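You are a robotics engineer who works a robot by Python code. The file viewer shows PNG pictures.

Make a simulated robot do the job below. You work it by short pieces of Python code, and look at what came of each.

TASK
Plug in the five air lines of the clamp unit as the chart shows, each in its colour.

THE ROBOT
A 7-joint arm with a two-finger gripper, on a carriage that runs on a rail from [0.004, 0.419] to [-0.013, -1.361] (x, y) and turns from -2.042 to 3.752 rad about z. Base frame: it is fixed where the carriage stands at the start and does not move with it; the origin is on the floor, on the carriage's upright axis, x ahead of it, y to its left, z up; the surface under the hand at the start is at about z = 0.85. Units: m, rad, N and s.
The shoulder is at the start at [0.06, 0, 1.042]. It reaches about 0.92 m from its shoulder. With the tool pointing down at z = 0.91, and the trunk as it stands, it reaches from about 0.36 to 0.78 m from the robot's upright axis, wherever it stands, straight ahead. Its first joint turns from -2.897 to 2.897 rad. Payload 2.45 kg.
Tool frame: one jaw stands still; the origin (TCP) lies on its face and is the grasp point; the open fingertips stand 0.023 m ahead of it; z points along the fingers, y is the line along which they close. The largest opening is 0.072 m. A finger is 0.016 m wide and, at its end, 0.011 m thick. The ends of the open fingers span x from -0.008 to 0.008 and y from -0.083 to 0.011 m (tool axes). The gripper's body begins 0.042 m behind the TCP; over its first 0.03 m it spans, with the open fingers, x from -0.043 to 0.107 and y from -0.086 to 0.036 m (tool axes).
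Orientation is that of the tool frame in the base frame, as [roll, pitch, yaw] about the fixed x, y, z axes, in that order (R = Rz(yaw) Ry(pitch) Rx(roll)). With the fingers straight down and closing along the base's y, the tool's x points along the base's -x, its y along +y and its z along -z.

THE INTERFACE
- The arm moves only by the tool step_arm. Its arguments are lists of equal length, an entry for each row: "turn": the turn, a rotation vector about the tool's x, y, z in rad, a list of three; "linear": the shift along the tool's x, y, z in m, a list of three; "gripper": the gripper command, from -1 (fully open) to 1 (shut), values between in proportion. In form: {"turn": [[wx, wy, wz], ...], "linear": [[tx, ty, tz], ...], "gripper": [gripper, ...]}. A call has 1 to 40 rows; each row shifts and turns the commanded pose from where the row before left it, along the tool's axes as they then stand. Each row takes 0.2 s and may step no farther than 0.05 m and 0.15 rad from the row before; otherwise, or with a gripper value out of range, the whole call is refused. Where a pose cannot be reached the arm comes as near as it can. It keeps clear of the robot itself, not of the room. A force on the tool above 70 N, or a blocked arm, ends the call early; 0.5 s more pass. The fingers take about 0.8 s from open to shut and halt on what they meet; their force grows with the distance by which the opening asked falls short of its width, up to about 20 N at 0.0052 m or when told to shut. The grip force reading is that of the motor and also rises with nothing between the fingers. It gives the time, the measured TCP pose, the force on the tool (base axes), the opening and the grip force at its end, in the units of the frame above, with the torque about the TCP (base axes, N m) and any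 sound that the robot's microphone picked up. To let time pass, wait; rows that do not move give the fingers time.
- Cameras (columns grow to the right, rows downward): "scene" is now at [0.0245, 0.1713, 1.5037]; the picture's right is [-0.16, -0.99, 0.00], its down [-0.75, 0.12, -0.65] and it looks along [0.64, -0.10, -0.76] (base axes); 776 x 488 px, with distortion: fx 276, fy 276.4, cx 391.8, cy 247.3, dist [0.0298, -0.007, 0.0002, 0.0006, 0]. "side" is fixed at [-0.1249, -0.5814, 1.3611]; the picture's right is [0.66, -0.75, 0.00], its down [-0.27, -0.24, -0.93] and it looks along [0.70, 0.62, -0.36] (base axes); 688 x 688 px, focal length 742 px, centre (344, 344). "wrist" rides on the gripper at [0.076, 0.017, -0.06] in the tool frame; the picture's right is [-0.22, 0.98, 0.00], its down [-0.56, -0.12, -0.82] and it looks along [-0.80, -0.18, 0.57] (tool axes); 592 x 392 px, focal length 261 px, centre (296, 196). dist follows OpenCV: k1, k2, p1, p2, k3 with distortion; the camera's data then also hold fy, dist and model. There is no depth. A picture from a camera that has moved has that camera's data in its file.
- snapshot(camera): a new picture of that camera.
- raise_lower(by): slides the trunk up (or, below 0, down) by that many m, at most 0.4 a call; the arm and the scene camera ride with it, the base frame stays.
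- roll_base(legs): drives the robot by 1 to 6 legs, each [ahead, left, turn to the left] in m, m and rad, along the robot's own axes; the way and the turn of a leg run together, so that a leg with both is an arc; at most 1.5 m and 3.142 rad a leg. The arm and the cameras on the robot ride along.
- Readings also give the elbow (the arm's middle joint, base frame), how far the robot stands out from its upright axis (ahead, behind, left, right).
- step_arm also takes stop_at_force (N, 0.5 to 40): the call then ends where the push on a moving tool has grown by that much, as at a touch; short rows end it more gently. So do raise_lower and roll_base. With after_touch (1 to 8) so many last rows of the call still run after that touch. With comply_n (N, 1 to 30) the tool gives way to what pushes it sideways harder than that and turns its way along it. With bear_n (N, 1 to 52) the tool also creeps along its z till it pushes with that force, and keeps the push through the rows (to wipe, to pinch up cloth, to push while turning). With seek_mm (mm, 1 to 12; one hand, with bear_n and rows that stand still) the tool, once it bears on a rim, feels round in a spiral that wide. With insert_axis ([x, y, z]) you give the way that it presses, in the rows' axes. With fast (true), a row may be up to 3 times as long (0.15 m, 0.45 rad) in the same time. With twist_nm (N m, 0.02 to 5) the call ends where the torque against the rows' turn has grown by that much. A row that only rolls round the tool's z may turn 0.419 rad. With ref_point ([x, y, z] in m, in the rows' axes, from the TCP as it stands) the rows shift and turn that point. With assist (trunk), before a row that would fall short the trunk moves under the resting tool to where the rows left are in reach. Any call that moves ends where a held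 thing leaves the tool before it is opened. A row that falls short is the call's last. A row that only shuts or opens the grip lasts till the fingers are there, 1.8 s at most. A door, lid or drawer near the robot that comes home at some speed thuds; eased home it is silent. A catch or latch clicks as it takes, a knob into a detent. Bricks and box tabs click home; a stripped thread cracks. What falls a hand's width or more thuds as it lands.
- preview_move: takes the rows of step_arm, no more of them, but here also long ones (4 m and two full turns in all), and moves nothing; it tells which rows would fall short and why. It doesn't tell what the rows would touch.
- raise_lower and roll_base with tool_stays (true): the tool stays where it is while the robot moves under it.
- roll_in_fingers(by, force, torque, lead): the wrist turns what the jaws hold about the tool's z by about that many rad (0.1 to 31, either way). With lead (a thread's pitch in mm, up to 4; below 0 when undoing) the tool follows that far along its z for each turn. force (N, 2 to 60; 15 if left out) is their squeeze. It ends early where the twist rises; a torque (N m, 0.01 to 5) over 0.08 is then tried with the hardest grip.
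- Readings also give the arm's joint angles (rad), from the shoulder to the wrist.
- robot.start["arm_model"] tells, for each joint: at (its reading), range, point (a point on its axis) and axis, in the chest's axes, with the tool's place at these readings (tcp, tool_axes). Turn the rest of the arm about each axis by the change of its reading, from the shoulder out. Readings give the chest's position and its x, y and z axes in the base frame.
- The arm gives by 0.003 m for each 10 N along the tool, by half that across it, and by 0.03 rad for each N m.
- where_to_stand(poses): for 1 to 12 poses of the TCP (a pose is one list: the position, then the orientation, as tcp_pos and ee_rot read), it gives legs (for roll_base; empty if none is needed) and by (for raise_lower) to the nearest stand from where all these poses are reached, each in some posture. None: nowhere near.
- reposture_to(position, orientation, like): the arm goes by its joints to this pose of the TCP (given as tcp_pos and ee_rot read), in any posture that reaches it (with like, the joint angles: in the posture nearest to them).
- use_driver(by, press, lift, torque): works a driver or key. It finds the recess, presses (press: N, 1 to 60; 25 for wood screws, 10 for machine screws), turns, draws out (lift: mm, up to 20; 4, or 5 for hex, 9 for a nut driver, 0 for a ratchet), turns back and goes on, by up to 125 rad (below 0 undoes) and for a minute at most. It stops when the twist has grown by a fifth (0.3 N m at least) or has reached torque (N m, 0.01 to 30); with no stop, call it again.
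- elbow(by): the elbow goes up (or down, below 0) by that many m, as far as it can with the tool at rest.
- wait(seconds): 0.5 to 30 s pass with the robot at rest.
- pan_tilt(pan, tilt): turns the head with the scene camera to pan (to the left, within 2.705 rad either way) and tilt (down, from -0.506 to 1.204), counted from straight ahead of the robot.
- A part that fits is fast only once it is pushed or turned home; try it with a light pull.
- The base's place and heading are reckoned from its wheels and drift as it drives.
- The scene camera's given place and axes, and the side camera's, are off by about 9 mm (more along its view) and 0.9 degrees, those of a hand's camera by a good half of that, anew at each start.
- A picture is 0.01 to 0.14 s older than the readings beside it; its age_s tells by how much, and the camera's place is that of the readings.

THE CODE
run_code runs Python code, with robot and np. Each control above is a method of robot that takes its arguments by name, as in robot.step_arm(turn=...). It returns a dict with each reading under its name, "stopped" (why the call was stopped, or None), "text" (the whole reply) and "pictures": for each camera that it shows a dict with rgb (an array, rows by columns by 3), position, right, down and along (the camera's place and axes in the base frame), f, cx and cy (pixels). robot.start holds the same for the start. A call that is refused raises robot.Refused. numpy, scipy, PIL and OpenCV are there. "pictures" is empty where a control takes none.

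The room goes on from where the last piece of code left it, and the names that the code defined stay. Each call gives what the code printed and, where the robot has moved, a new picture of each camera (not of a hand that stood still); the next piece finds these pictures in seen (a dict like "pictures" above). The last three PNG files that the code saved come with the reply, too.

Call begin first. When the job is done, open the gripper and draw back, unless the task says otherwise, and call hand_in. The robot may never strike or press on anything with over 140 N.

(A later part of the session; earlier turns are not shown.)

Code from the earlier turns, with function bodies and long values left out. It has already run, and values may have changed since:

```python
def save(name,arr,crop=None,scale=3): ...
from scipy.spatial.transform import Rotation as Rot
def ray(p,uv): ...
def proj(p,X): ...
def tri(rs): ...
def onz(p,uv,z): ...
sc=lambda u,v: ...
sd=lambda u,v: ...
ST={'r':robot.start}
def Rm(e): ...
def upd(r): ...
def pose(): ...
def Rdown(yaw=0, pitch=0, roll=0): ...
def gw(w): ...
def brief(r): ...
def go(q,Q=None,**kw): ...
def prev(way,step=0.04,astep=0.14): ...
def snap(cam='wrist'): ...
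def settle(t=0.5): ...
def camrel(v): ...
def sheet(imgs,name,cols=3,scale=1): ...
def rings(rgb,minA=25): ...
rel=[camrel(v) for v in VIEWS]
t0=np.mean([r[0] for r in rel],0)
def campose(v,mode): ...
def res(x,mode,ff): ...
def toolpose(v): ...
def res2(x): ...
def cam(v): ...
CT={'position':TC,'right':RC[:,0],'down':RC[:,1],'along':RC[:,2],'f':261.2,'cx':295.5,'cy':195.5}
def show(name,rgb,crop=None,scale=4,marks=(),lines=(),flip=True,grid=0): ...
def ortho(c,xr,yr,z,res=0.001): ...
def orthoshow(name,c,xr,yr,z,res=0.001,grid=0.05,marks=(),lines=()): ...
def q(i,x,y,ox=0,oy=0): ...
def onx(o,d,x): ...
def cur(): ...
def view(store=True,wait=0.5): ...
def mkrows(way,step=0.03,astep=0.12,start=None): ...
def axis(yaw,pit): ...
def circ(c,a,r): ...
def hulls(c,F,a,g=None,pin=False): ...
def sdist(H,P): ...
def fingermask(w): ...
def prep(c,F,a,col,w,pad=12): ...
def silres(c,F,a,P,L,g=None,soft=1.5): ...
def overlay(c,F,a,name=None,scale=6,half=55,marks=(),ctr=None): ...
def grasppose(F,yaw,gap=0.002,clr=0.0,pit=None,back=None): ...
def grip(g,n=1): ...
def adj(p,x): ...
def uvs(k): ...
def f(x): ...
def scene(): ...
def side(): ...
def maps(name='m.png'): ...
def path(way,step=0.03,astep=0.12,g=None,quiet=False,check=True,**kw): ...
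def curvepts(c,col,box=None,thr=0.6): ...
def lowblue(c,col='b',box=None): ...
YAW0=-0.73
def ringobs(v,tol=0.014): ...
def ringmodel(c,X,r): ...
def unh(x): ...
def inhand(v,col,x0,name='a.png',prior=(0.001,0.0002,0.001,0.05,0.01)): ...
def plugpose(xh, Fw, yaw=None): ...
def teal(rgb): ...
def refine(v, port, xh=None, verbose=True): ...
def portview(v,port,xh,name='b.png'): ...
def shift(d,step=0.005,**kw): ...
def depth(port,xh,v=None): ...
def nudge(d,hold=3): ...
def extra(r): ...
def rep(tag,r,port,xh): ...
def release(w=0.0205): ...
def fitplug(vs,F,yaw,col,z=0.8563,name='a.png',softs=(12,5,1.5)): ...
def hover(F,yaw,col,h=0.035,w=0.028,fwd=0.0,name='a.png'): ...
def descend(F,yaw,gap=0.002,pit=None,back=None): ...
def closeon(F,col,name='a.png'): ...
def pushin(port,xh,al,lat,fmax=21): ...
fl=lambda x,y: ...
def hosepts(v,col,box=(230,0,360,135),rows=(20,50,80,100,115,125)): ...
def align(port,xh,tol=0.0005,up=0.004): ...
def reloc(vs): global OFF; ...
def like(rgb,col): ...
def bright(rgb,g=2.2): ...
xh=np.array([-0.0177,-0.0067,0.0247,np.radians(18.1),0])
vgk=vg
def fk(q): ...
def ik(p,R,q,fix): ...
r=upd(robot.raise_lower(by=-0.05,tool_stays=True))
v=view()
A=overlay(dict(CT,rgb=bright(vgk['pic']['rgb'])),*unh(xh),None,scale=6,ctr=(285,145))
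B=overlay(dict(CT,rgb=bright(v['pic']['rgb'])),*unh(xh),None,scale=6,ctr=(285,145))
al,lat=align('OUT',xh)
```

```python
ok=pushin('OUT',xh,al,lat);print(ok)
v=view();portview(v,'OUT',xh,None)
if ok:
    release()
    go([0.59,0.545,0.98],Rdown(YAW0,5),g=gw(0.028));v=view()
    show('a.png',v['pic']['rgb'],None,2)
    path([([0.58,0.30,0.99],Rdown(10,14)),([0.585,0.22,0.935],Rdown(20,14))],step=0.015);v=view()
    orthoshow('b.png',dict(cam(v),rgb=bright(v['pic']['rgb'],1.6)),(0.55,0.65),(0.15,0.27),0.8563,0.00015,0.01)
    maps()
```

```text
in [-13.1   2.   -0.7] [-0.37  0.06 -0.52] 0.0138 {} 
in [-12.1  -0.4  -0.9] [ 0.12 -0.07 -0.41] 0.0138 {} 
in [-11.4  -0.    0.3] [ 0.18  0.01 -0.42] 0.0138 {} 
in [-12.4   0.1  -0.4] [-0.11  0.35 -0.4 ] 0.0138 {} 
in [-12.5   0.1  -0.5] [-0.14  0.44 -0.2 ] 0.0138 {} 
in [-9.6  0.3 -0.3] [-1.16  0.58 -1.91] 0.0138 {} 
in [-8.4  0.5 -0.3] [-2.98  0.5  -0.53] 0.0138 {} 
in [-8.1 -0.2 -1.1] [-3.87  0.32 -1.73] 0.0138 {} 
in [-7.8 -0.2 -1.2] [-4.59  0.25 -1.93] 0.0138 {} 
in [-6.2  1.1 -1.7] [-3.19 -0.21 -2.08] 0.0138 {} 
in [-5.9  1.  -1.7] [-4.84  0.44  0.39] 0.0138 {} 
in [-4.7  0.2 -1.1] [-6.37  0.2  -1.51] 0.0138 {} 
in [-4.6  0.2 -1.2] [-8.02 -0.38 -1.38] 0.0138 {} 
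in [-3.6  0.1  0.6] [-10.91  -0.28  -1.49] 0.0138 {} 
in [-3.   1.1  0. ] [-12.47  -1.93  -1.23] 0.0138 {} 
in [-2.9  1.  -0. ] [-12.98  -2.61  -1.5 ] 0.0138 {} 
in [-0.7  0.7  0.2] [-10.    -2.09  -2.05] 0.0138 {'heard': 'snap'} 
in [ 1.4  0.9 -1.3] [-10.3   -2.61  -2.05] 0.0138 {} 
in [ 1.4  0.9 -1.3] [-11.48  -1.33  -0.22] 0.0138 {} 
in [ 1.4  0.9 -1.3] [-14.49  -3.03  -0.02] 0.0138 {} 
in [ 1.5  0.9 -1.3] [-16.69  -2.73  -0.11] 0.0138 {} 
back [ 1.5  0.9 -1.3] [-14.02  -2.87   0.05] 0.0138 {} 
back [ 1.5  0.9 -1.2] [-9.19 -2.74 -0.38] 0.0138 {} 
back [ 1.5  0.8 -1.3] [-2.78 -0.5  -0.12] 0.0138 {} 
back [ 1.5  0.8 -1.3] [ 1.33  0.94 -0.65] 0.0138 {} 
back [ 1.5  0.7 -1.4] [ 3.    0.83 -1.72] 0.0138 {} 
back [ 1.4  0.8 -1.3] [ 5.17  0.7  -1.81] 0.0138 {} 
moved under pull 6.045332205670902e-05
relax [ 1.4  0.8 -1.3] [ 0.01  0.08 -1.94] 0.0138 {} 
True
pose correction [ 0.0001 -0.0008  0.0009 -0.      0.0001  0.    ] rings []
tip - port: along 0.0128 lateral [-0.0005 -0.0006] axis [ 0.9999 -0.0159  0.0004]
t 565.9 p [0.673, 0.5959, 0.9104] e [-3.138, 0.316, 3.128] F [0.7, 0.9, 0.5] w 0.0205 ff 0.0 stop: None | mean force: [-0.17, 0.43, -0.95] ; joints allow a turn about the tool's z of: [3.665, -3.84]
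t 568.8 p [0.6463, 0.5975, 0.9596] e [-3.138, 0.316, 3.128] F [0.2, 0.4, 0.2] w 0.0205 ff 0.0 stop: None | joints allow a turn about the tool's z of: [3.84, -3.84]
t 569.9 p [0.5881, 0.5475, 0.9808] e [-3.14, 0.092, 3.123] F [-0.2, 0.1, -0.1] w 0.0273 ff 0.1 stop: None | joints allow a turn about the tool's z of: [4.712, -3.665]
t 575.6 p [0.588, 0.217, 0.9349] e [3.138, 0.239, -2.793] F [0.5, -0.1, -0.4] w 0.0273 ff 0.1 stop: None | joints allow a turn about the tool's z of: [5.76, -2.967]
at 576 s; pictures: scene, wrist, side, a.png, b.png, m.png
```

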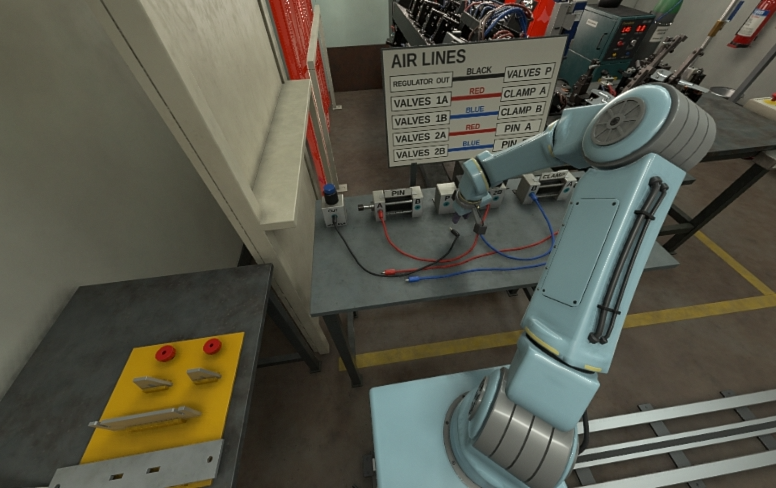

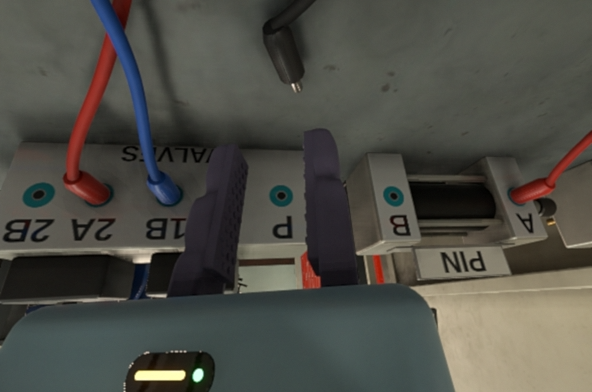

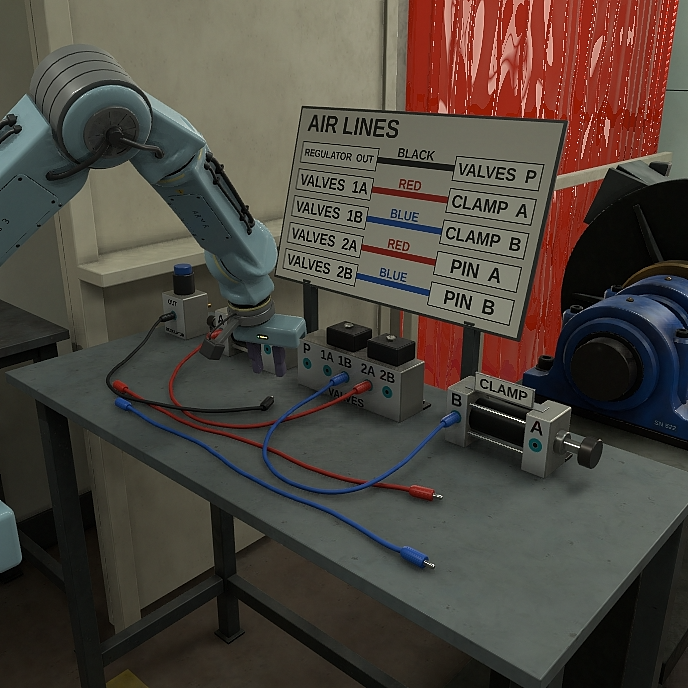

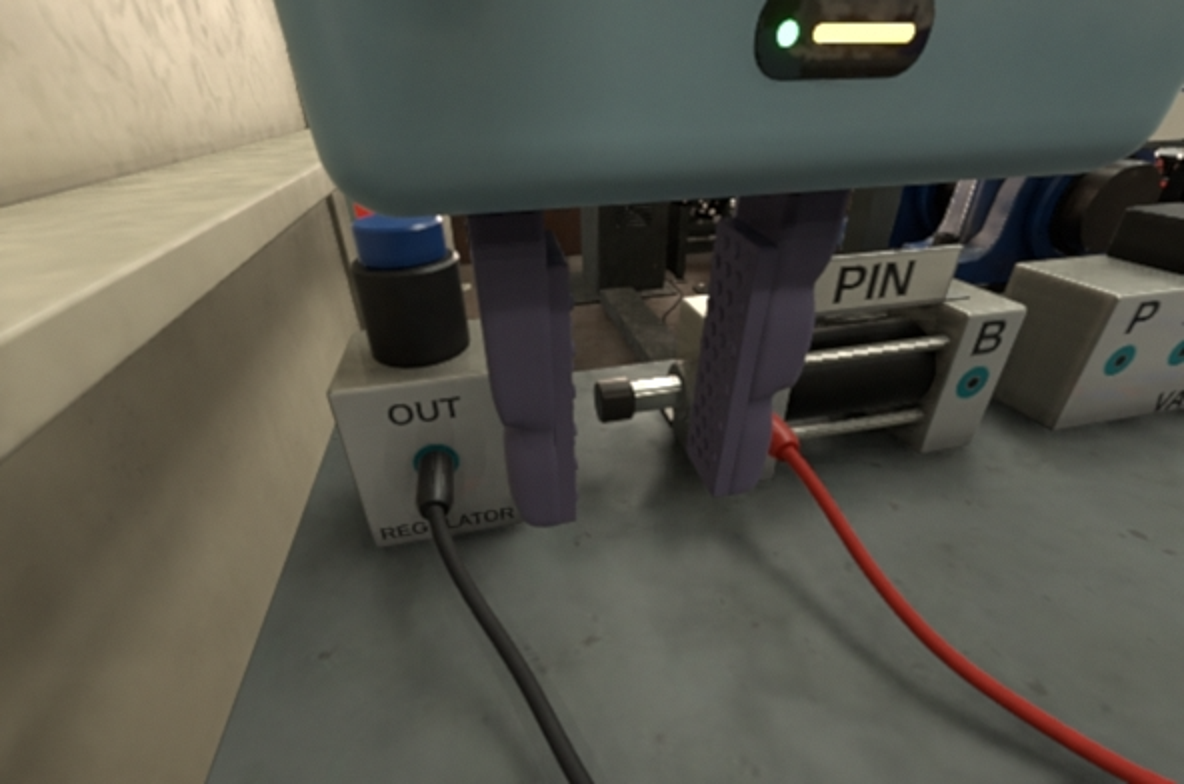

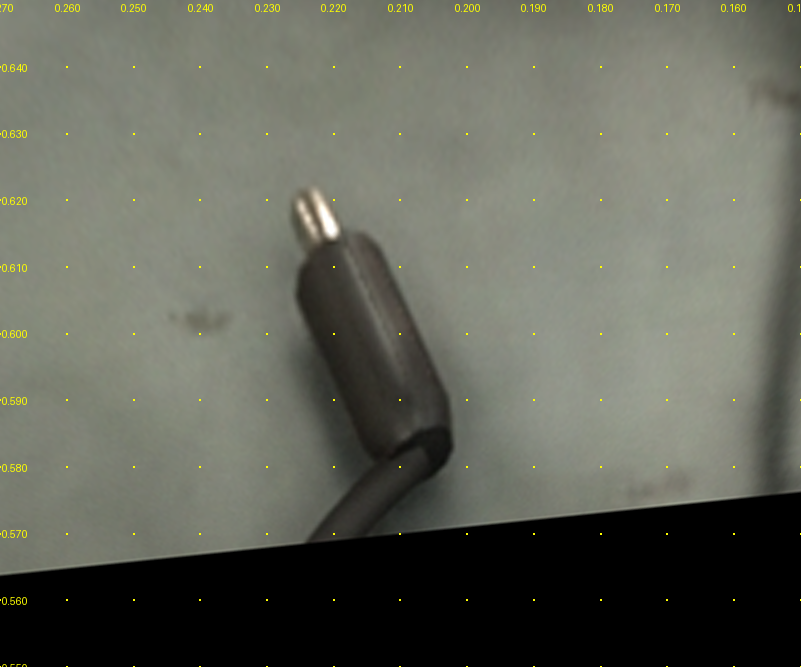

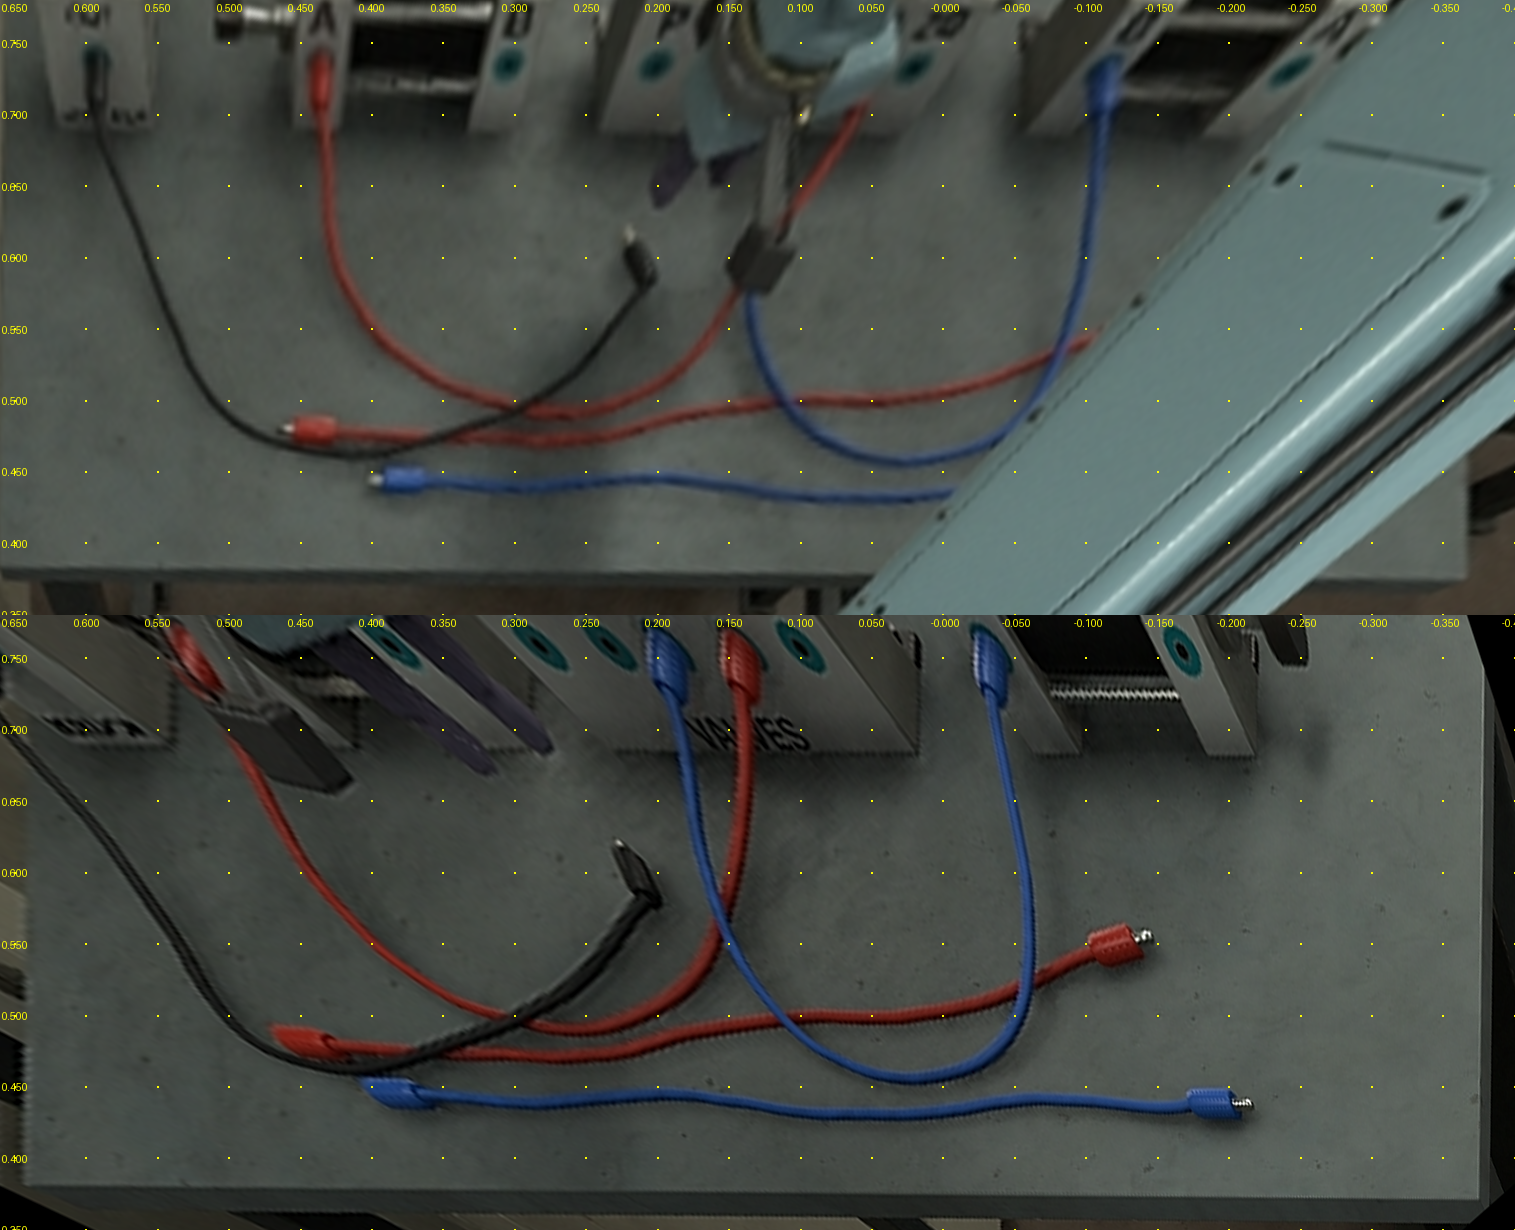

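```python
import inspect
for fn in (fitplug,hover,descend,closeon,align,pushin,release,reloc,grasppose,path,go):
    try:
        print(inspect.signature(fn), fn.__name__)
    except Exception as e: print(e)
v=view()
print(cur())
show(v) if False else None
from PIL import Image
Image.fromarray(v['rgb']).resize((1184,784)).save('w.png') if 'rgb' in v else print(v.keys())
```

```text
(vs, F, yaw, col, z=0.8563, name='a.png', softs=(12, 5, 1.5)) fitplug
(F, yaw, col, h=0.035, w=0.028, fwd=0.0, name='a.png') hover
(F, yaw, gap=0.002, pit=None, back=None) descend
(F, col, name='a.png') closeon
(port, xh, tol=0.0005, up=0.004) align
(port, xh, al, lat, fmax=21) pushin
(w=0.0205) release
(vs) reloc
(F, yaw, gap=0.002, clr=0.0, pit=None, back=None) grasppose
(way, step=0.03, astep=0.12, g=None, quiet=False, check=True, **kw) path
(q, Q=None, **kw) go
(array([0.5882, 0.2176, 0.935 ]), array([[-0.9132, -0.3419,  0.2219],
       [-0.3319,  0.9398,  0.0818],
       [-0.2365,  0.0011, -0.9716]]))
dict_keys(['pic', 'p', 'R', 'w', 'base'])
at 577 s; pictures: scene, wrist, side
```

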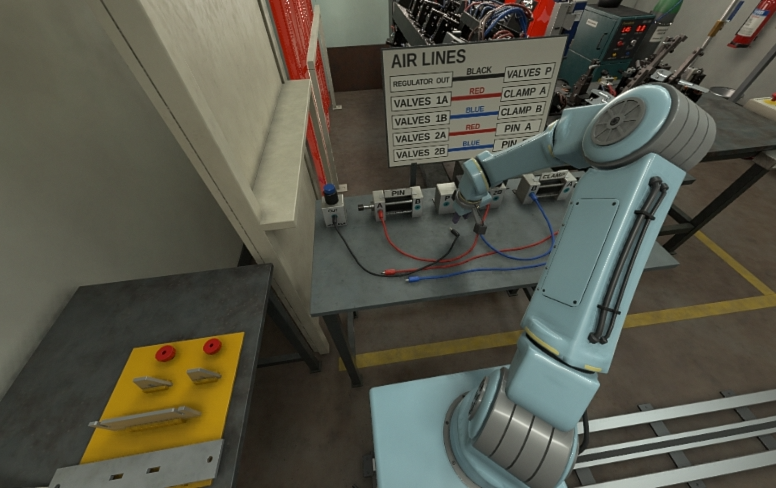

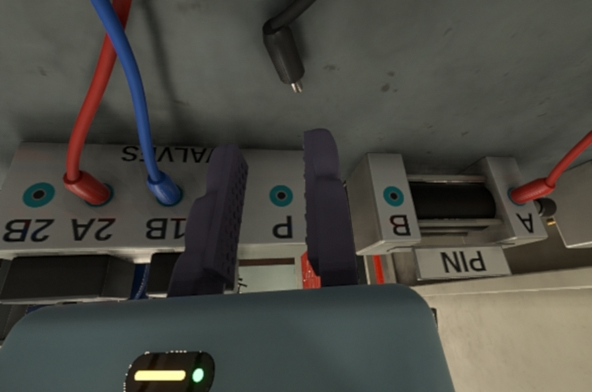

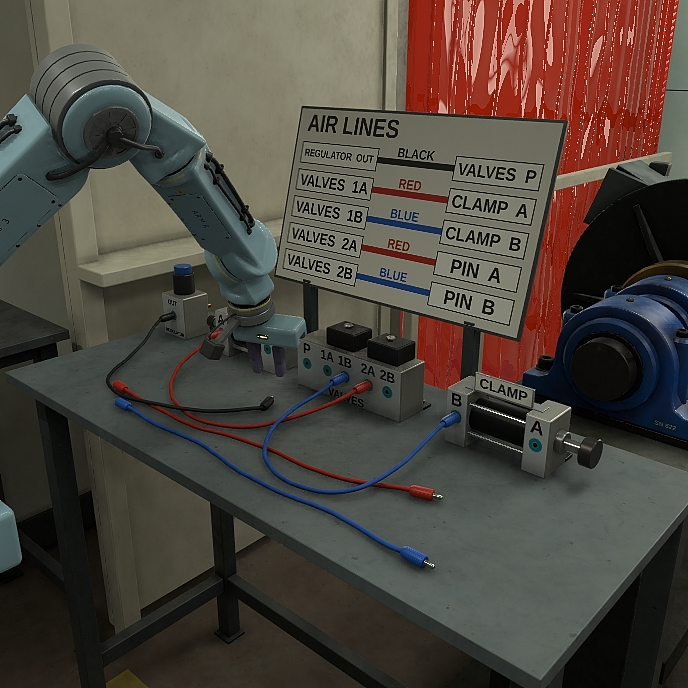

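```python
F=np.array([0.6095,0.2185,0.8563])
res=fitplug([v],F,20,'k',softs=(4,1.5))
print(res)
```

```text
plug [0.6098 0.2187 0.8563] yaw 18.9 cost 215.3
(array([0.6098, 0.2187, 0.8563]), np.float64(18.869718032483437))
at 577 s; pictures: a.png
```

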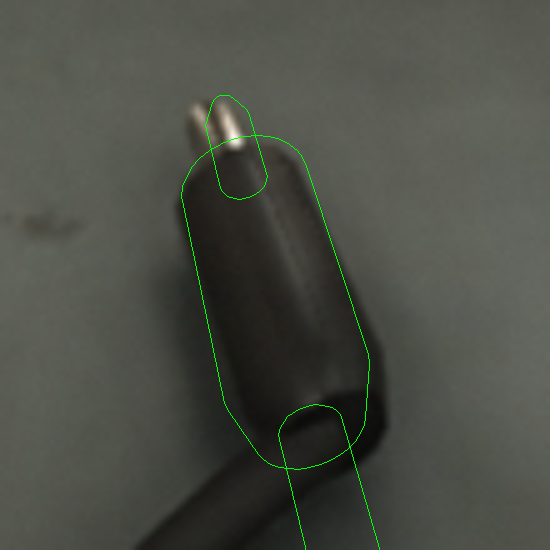

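```python
Fp,yp=hover(np.array([0.6098,0.2192,0.8563]),24,'k',h=0.04)
print(Fp,yp)
v=view()
im=v['pic']['rgb']
Image.fromarray(np.clip(255*(im/255.)**0.6,0,255).astype(np.uint8)).crop((180,0,420,200)).resize((960,800),Image.BICUBIC).rotate(180).save('w.png')
```

```text
plug [0.6093 0.2202 0.8563] yaw 23.8 cost 154.9
[0.6093 0.2202 0.8563] 23.8247047291994
at 578 s; pictures: scene, wrist, side, a.png, w.png
```

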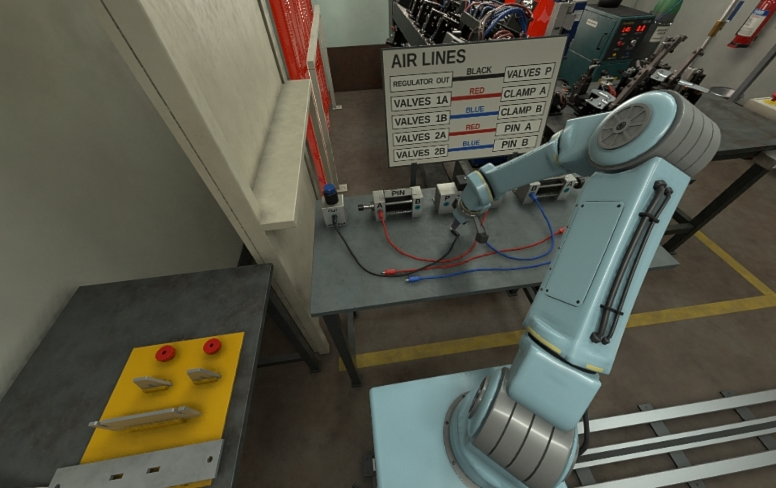

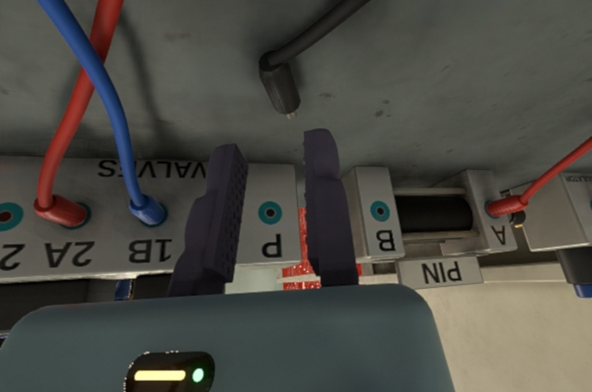

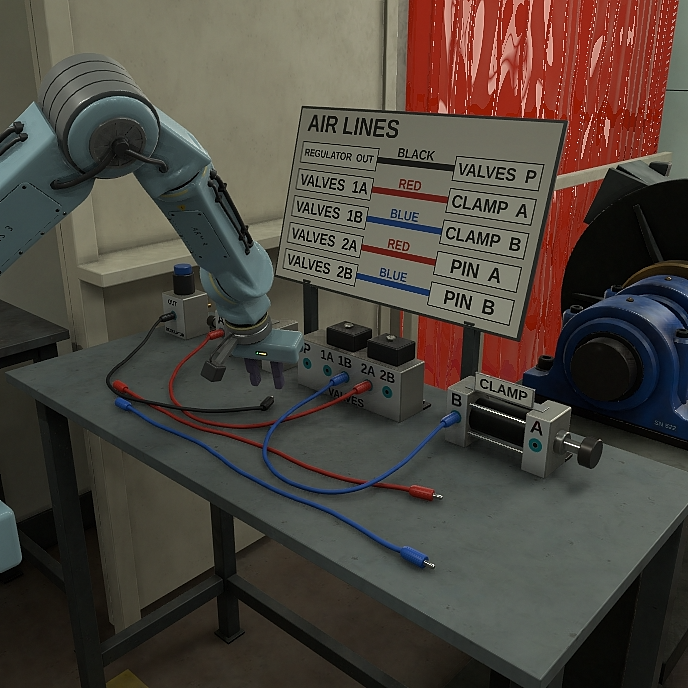

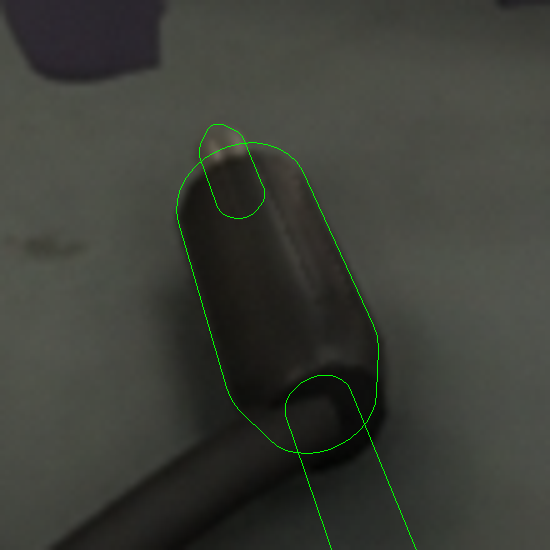

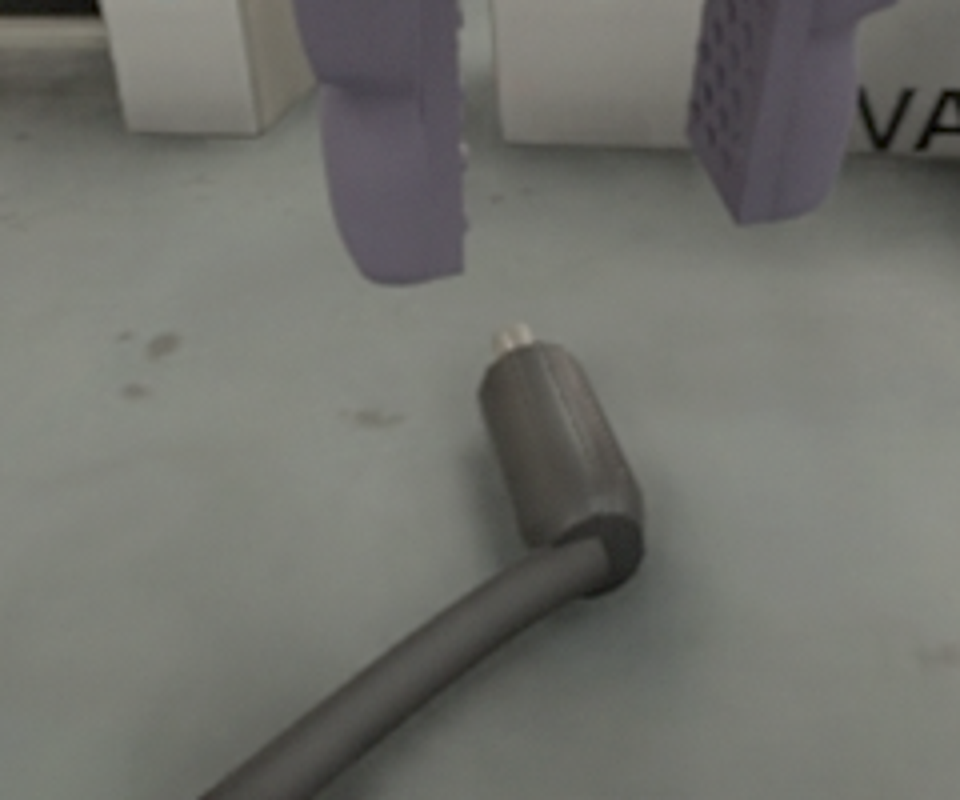

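```python
v1=v
p0,R0=cur()
go(np.array([0.592,0.222,0.925]),Rdown(-35,14),quiet=True)
v2=view()
im=v2['pic']['rgb']
Image.fromarray(np.clip(255*(im/255.)**0.6,0,255).astype(np.uint8)).crop((180,0,420,200)).resize((960,800),Image.BICUBIC).save('w2.png')
im=v1['pic']['rgb']
Image.fromarray(np.clip(255*(im/255.)**0.6,0,255).astype(np.uint8)).crop((180,0,420,200)).resize((960,800),Image.BICUBIC).save('w1.png')
res=fitplug([v2],Fp,yp,'k',softs=(4,1.5),name='a.png')
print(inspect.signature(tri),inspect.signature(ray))
```

```text
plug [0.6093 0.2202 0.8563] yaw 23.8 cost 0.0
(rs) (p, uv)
at 583 s; pictures: scene, wrist, side, w2.png, w1.png, a.png
```

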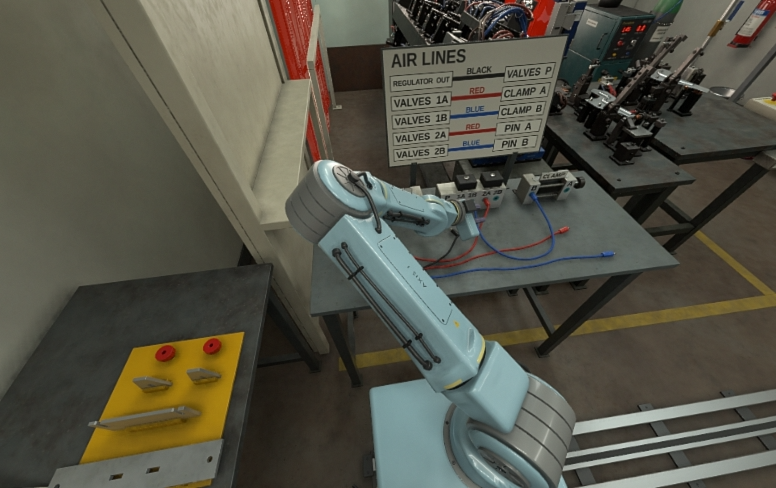

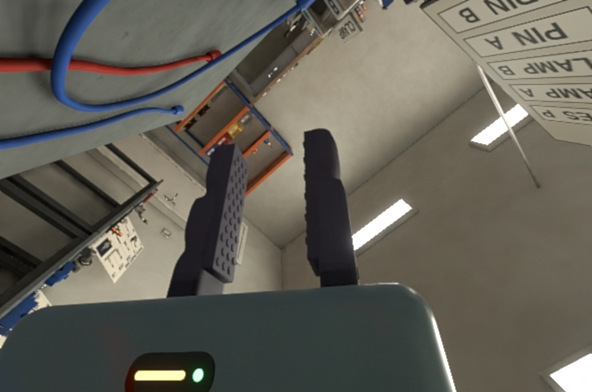

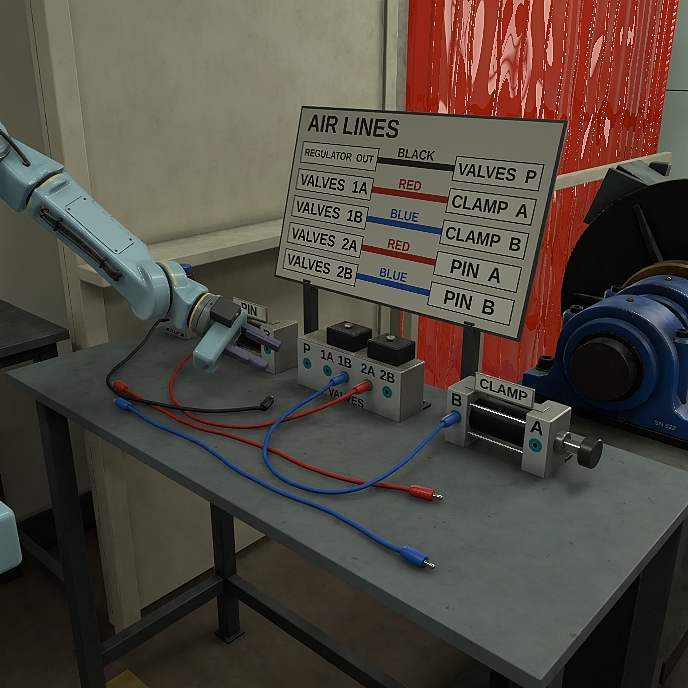

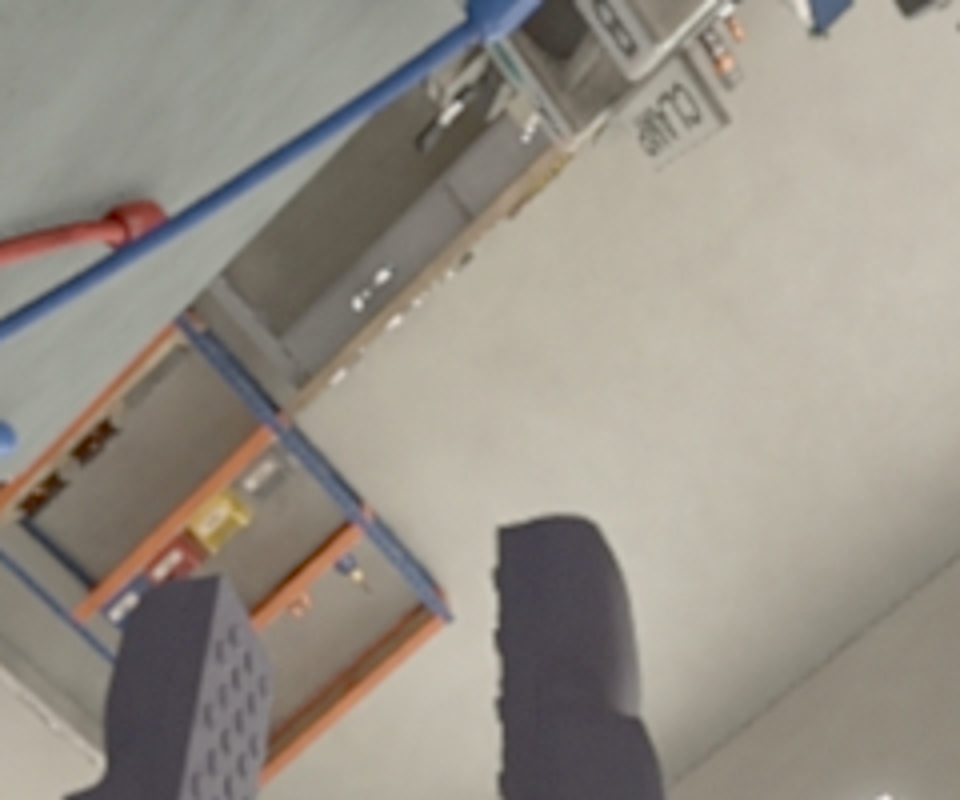

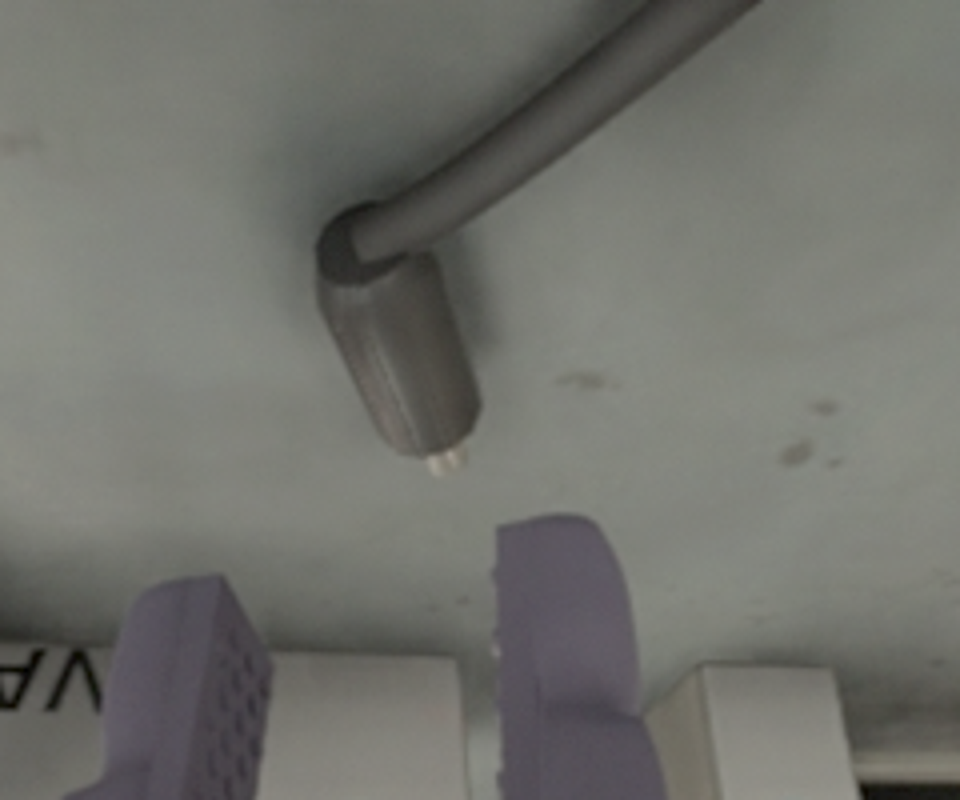

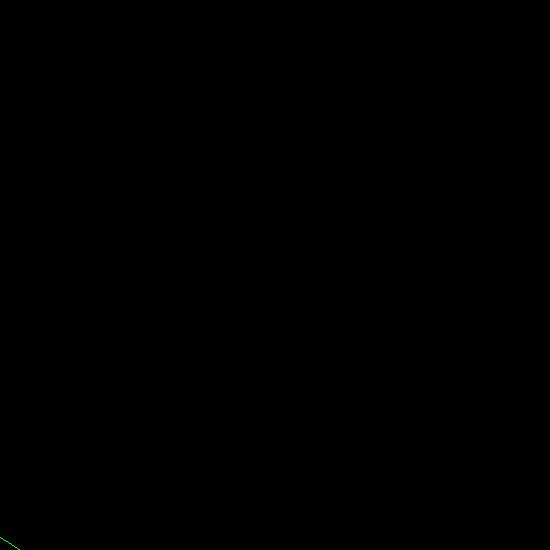

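```python
print(cur())
print('Rdown(0,0)',Rdown(0,0))
print('Rdown(-35,14)',Rdown(-35,14))
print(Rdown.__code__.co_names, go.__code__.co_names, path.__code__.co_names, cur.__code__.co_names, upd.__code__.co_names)
print('R0',R0)
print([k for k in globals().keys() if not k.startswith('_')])
```

```text
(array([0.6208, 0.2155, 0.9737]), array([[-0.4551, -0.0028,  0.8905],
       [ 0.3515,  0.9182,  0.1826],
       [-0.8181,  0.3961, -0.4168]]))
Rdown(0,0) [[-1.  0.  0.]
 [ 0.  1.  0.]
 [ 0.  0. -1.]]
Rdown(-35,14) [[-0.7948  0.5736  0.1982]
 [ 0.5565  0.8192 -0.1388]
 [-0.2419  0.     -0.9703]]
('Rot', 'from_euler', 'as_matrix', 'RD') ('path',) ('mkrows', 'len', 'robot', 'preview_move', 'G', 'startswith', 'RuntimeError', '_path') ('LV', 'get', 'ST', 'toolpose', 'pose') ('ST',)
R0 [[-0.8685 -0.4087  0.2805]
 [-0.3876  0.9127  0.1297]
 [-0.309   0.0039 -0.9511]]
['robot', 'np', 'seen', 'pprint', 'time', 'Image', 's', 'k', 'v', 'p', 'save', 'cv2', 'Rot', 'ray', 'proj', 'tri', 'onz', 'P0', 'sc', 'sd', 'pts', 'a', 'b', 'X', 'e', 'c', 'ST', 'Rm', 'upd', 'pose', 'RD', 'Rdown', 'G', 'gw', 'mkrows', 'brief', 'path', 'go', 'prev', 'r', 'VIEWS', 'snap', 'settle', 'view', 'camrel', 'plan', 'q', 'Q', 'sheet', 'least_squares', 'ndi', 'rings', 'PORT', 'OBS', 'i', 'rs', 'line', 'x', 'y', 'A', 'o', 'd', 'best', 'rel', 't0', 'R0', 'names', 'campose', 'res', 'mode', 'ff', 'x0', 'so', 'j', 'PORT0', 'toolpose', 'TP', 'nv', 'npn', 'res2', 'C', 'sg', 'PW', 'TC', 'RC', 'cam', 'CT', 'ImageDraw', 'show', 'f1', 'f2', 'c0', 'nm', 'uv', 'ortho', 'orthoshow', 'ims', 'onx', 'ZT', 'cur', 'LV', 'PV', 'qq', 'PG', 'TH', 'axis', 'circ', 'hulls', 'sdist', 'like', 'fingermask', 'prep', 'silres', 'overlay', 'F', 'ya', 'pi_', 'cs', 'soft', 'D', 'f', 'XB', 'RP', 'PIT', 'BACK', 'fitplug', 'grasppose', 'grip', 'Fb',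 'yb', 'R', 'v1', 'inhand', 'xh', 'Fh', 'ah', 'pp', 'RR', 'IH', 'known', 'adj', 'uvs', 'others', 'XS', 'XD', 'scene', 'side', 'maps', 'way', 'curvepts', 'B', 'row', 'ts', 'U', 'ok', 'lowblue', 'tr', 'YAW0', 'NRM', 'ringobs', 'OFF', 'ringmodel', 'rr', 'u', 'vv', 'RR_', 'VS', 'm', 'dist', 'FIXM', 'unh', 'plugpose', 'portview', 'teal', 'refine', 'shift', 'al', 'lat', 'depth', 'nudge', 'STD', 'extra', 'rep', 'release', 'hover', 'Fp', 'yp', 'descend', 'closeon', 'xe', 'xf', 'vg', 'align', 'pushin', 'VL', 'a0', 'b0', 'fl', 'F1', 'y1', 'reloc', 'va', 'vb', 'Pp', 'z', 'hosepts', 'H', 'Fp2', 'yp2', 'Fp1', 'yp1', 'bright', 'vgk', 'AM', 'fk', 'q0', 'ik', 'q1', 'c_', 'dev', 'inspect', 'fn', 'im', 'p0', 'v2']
at 583 s; pictures: none, as the robot has not moved
```

```python
import dis
print(pose())
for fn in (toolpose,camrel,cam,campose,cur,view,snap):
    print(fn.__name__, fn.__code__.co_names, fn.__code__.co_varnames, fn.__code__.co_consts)
print('rel',rel)
print('t0',t0)
users=[k for k,f_ in list(globals().items()) if callable(f_) and hasattr(f_,'__code__') and ('R0' in f_.__code__.co_names or 'p0' in f_.__code__.co_names or 'res' in f_.__code__.co_names or 'im' in f_.__code__.co_names or 'fn' in f_.__code__.co_names or 'v1' in f_.__code__.co_names or 'v2' in f_.__code__.co_names)]
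print(users)
print({k:ST[k] for k in ST if k not in ('pictures','text')})
```

```text
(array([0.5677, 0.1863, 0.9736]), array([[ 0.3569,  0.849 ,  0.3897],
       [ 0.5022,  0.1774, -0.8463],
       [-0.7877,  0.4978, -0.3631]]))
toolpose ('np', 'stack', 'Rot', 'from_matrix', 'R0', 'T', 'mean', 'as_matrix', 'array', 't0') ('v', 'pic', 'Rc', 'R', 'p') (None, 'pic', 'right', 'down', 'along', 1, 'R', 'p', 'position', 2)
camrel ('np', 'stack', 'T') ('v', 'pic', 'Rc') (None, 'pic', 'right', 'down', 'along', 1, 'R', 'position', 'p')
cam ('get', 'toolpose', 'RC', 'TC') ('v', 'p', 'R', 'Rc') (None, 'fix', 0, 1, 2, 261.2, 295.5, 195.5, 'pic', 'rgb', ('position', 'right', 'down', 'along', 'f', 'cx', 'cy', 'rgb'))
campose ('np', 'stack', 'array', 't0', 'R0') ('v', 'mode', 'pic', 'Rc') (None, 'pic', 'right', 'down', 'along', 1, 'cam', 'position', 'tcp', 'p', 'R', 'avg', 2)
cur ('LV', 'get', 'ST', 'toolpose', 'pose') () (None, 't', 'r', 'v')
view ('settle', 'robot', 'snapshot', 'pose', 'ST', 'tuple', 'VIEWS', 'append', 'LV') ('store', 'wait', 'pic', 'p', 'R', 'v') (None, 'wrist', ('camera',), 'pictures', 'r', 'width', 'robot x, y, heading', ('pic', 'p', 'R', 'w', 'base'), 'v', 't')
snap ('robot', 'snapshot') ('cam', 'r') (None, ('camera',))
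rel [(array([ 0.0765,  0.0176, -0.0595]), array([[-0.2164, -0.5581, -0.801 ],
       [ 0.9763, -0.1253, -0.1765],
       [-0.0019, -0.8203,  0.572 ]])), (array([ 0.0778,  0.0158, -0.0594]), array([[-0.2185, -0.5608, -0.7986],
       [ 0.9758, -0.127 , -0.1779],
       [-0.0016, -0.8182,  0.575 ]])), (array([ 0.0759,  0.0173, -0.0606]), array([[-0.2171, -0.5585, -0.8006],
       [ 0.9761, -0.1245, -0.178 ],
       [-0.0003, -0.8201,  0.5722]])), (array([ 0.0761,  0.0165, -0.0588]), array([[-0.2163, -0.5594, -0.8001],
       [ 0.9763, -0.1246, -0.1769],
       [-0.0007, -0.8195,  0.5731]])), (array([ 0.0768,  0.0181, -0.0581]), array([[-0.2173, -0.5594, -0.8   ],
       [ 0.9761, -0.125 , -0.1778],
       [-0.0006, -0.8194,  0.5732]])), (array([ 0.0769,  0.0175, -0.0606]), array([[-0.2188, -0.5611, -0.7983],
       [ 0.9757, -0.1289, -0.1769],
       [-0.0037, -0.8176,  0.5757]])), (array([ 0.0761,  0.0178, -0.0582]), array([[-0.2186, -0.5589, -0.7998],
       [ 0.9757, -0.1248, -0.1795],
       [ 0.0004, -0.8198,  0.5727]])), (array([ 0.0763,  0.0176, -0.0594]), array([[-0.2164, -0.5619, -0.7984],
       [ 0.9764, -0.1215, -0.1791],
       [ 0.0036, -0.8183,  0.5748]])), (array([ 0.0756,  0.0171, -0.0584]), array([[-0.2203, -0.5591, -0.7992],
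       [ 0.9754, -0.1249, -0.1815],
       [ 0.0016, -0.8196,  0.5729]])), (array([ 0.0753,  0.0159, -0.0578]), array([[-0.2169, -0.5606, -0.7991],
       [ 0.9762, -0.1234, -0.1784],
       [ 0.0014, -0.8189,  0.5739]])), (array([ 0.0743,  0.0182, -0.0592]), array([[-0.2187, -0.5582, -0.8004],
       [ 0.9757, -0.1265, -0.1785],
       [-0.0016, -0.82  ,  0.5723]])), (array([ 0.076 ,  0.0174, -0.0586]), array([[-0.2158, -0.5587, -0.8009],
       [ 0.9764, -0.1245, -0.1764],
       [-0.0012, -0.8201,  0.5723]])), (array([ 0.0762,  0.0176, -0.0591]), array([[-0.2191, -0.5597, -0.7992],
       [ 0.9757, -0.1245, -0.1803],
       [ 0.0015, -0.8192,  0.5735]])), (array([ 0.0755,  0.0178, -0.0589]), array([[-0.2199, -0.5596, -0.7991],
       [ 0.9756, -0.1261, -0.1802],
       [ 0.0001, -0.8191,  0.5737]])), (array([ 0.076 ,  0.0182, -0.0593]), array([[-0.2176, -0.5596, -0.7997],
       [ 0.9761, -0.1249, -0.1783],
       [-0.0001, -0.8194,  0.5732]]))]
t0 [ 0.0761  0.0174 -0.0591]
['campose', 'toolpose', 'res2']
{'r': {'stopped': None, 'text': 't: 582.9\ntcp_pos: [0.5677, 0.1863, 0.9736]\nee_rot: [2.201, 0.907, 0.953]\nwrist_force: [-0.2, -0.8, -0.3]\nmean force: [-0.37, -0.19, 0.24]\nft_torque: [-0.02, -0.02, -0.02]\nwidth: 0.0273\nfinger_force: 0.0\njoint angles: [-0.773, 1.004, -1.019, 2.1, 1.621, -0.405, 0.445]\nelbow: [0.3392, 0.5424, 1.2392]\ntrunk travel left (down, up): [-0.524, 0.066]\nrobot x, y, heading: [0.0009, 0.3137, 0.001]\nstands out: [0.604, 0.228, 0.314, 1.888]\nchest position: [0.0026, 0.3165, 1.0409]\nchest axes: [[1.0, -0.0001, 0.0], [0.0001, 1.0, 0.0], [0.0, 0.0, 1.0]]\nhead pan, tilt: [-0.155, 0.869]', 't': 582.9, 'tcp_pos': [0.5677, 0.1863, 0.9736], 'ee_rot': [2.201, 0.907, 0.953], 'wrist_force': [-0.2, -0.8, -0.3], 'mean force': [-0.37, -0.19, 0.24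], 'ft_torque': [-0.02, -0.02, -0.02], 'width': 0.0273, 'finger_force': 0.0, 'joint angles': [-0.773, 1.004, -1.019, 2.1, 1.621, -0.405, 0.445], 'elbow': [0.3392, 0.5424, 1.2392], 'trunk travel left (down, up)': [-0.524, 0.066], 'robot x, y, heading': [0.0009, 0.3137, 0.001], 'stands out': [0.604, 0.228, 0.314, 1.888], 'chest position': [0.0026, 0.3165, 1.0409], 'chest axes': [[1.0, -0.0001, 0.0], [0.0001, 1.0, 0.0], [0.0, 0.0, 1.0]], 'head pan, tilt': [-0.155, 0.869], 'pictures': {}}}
at 583 s; pictures: none, as the robot has not moved
```

```python
print(np.mean([r_[0] for r_ in rel],0))
R0=Rot.from_matrix(np.array([r_[1] for r_ in rel])).mean().as_matrix()
R0_SAFE=R0.copy(); t0_SAFE=t0.copy()
print(R0)
print(toolpose(v1), v1['p'], v1['R'])
print(cur(),pose())
pc,Rc_=pose()
way=[(pc+[0,0,0.02],Rc_),(np.array([0.58,0.21,0.985]),Rdown(10,14)),(np.array([0.588,0.2176,0.945]),Rdown(10,14))]
print(prev(way))
```

```text
[ 0.0761  0.0174 -0.0591]
[[-0.2179 -0.5596 -0.7996]
 [ 0.976  -0.1251 -0.1784]
 [-0.0002 -0.8193  0.5734]]
(array([0.5822, 0.218 , 0.914 ]), array([[-0.8685, -0.4087,  0.2805],
       [-0.3876,  0.9127,  0.1297],
       [-0.309 ,  0.0039, -0.9511]])) [0.5824 0.2179 0.9144] [[-0.869  -0.4075  0.2807]
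 [-0.3866  0.9132  0.1288]
 [-0.3089  0.0034 -0.9511]]
(array([0.5678, 0.1859, 0.9733]), array([[ 0.3571,  0.8488,  0.3898],
       [ 0.5023,  0.1773, -0.8463],
       [-0.7875,  0.498 , -0.3631]])) (array([0.5677, 0.1863, 0.9736]), array([[ 0.3569,  0.849 ,  0.3897],
       [ 0.5022,  0.1774, -0.8463],
       [-0.7877,  0.4978, -0.3631]]))
every row is in reach
{'stopped': None, 'text': 'every row is in reach', 'every row is in reach': '', 'pictures': {}}
at 583 s; pictures: scene, wrist, side
```

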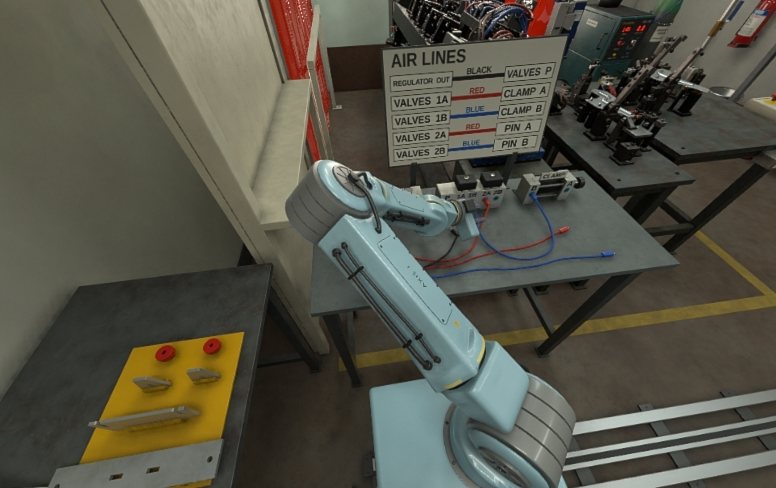

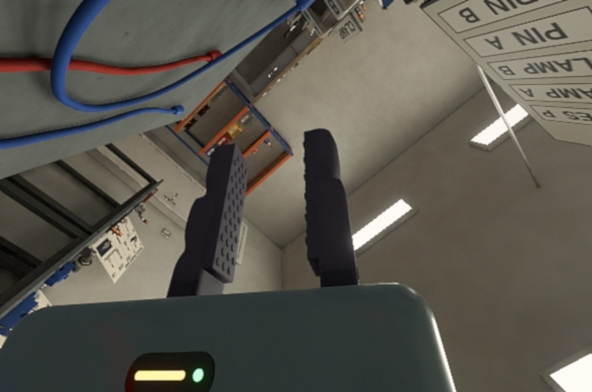

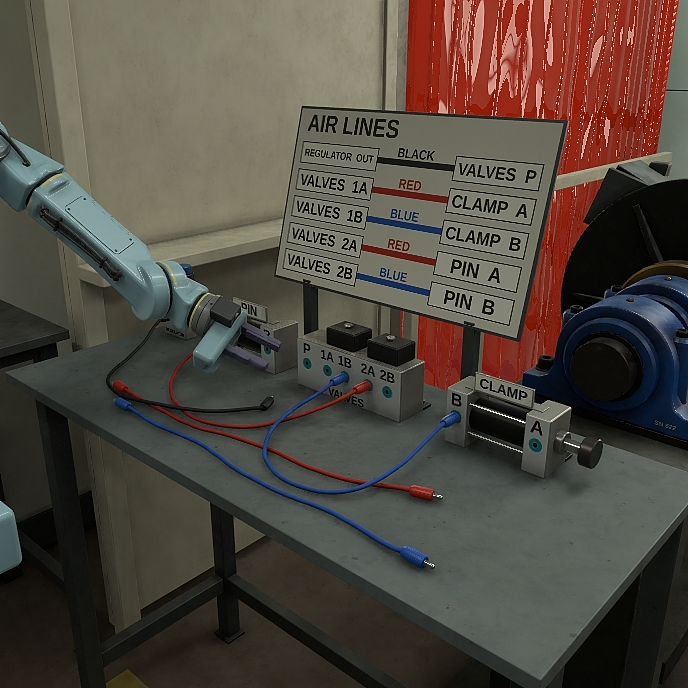

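```python
r=path(way)
v=view()
print(cur(), ST['r']['joint angles'], ST['r']['elbow'])
```

```text
t 587.2 p [0.5867, 0.2177, 0.9466] e [-3.137, 0.247, -2.962] F [-0.1, 0.3, -0.4] w 0.0273 ff 0.0 stop: None | joints allow a turn about the tool's z of: [5.585, -3.142]
(array([0.5871, 0.2181, 0.9461]), array([[-0.9546, -0.1765,  0.2401],
       [-0.1719,  0.9843,  0.0399],
       [-0.2434, -0.0032, -0.9699]])) [0.396, 0.616, 0.248, 1.869, -0.255, 0.511, -0.41] [0.3118, 0.2243, 1.3507]
at 588 s; pictures: scene, wrist, side
```

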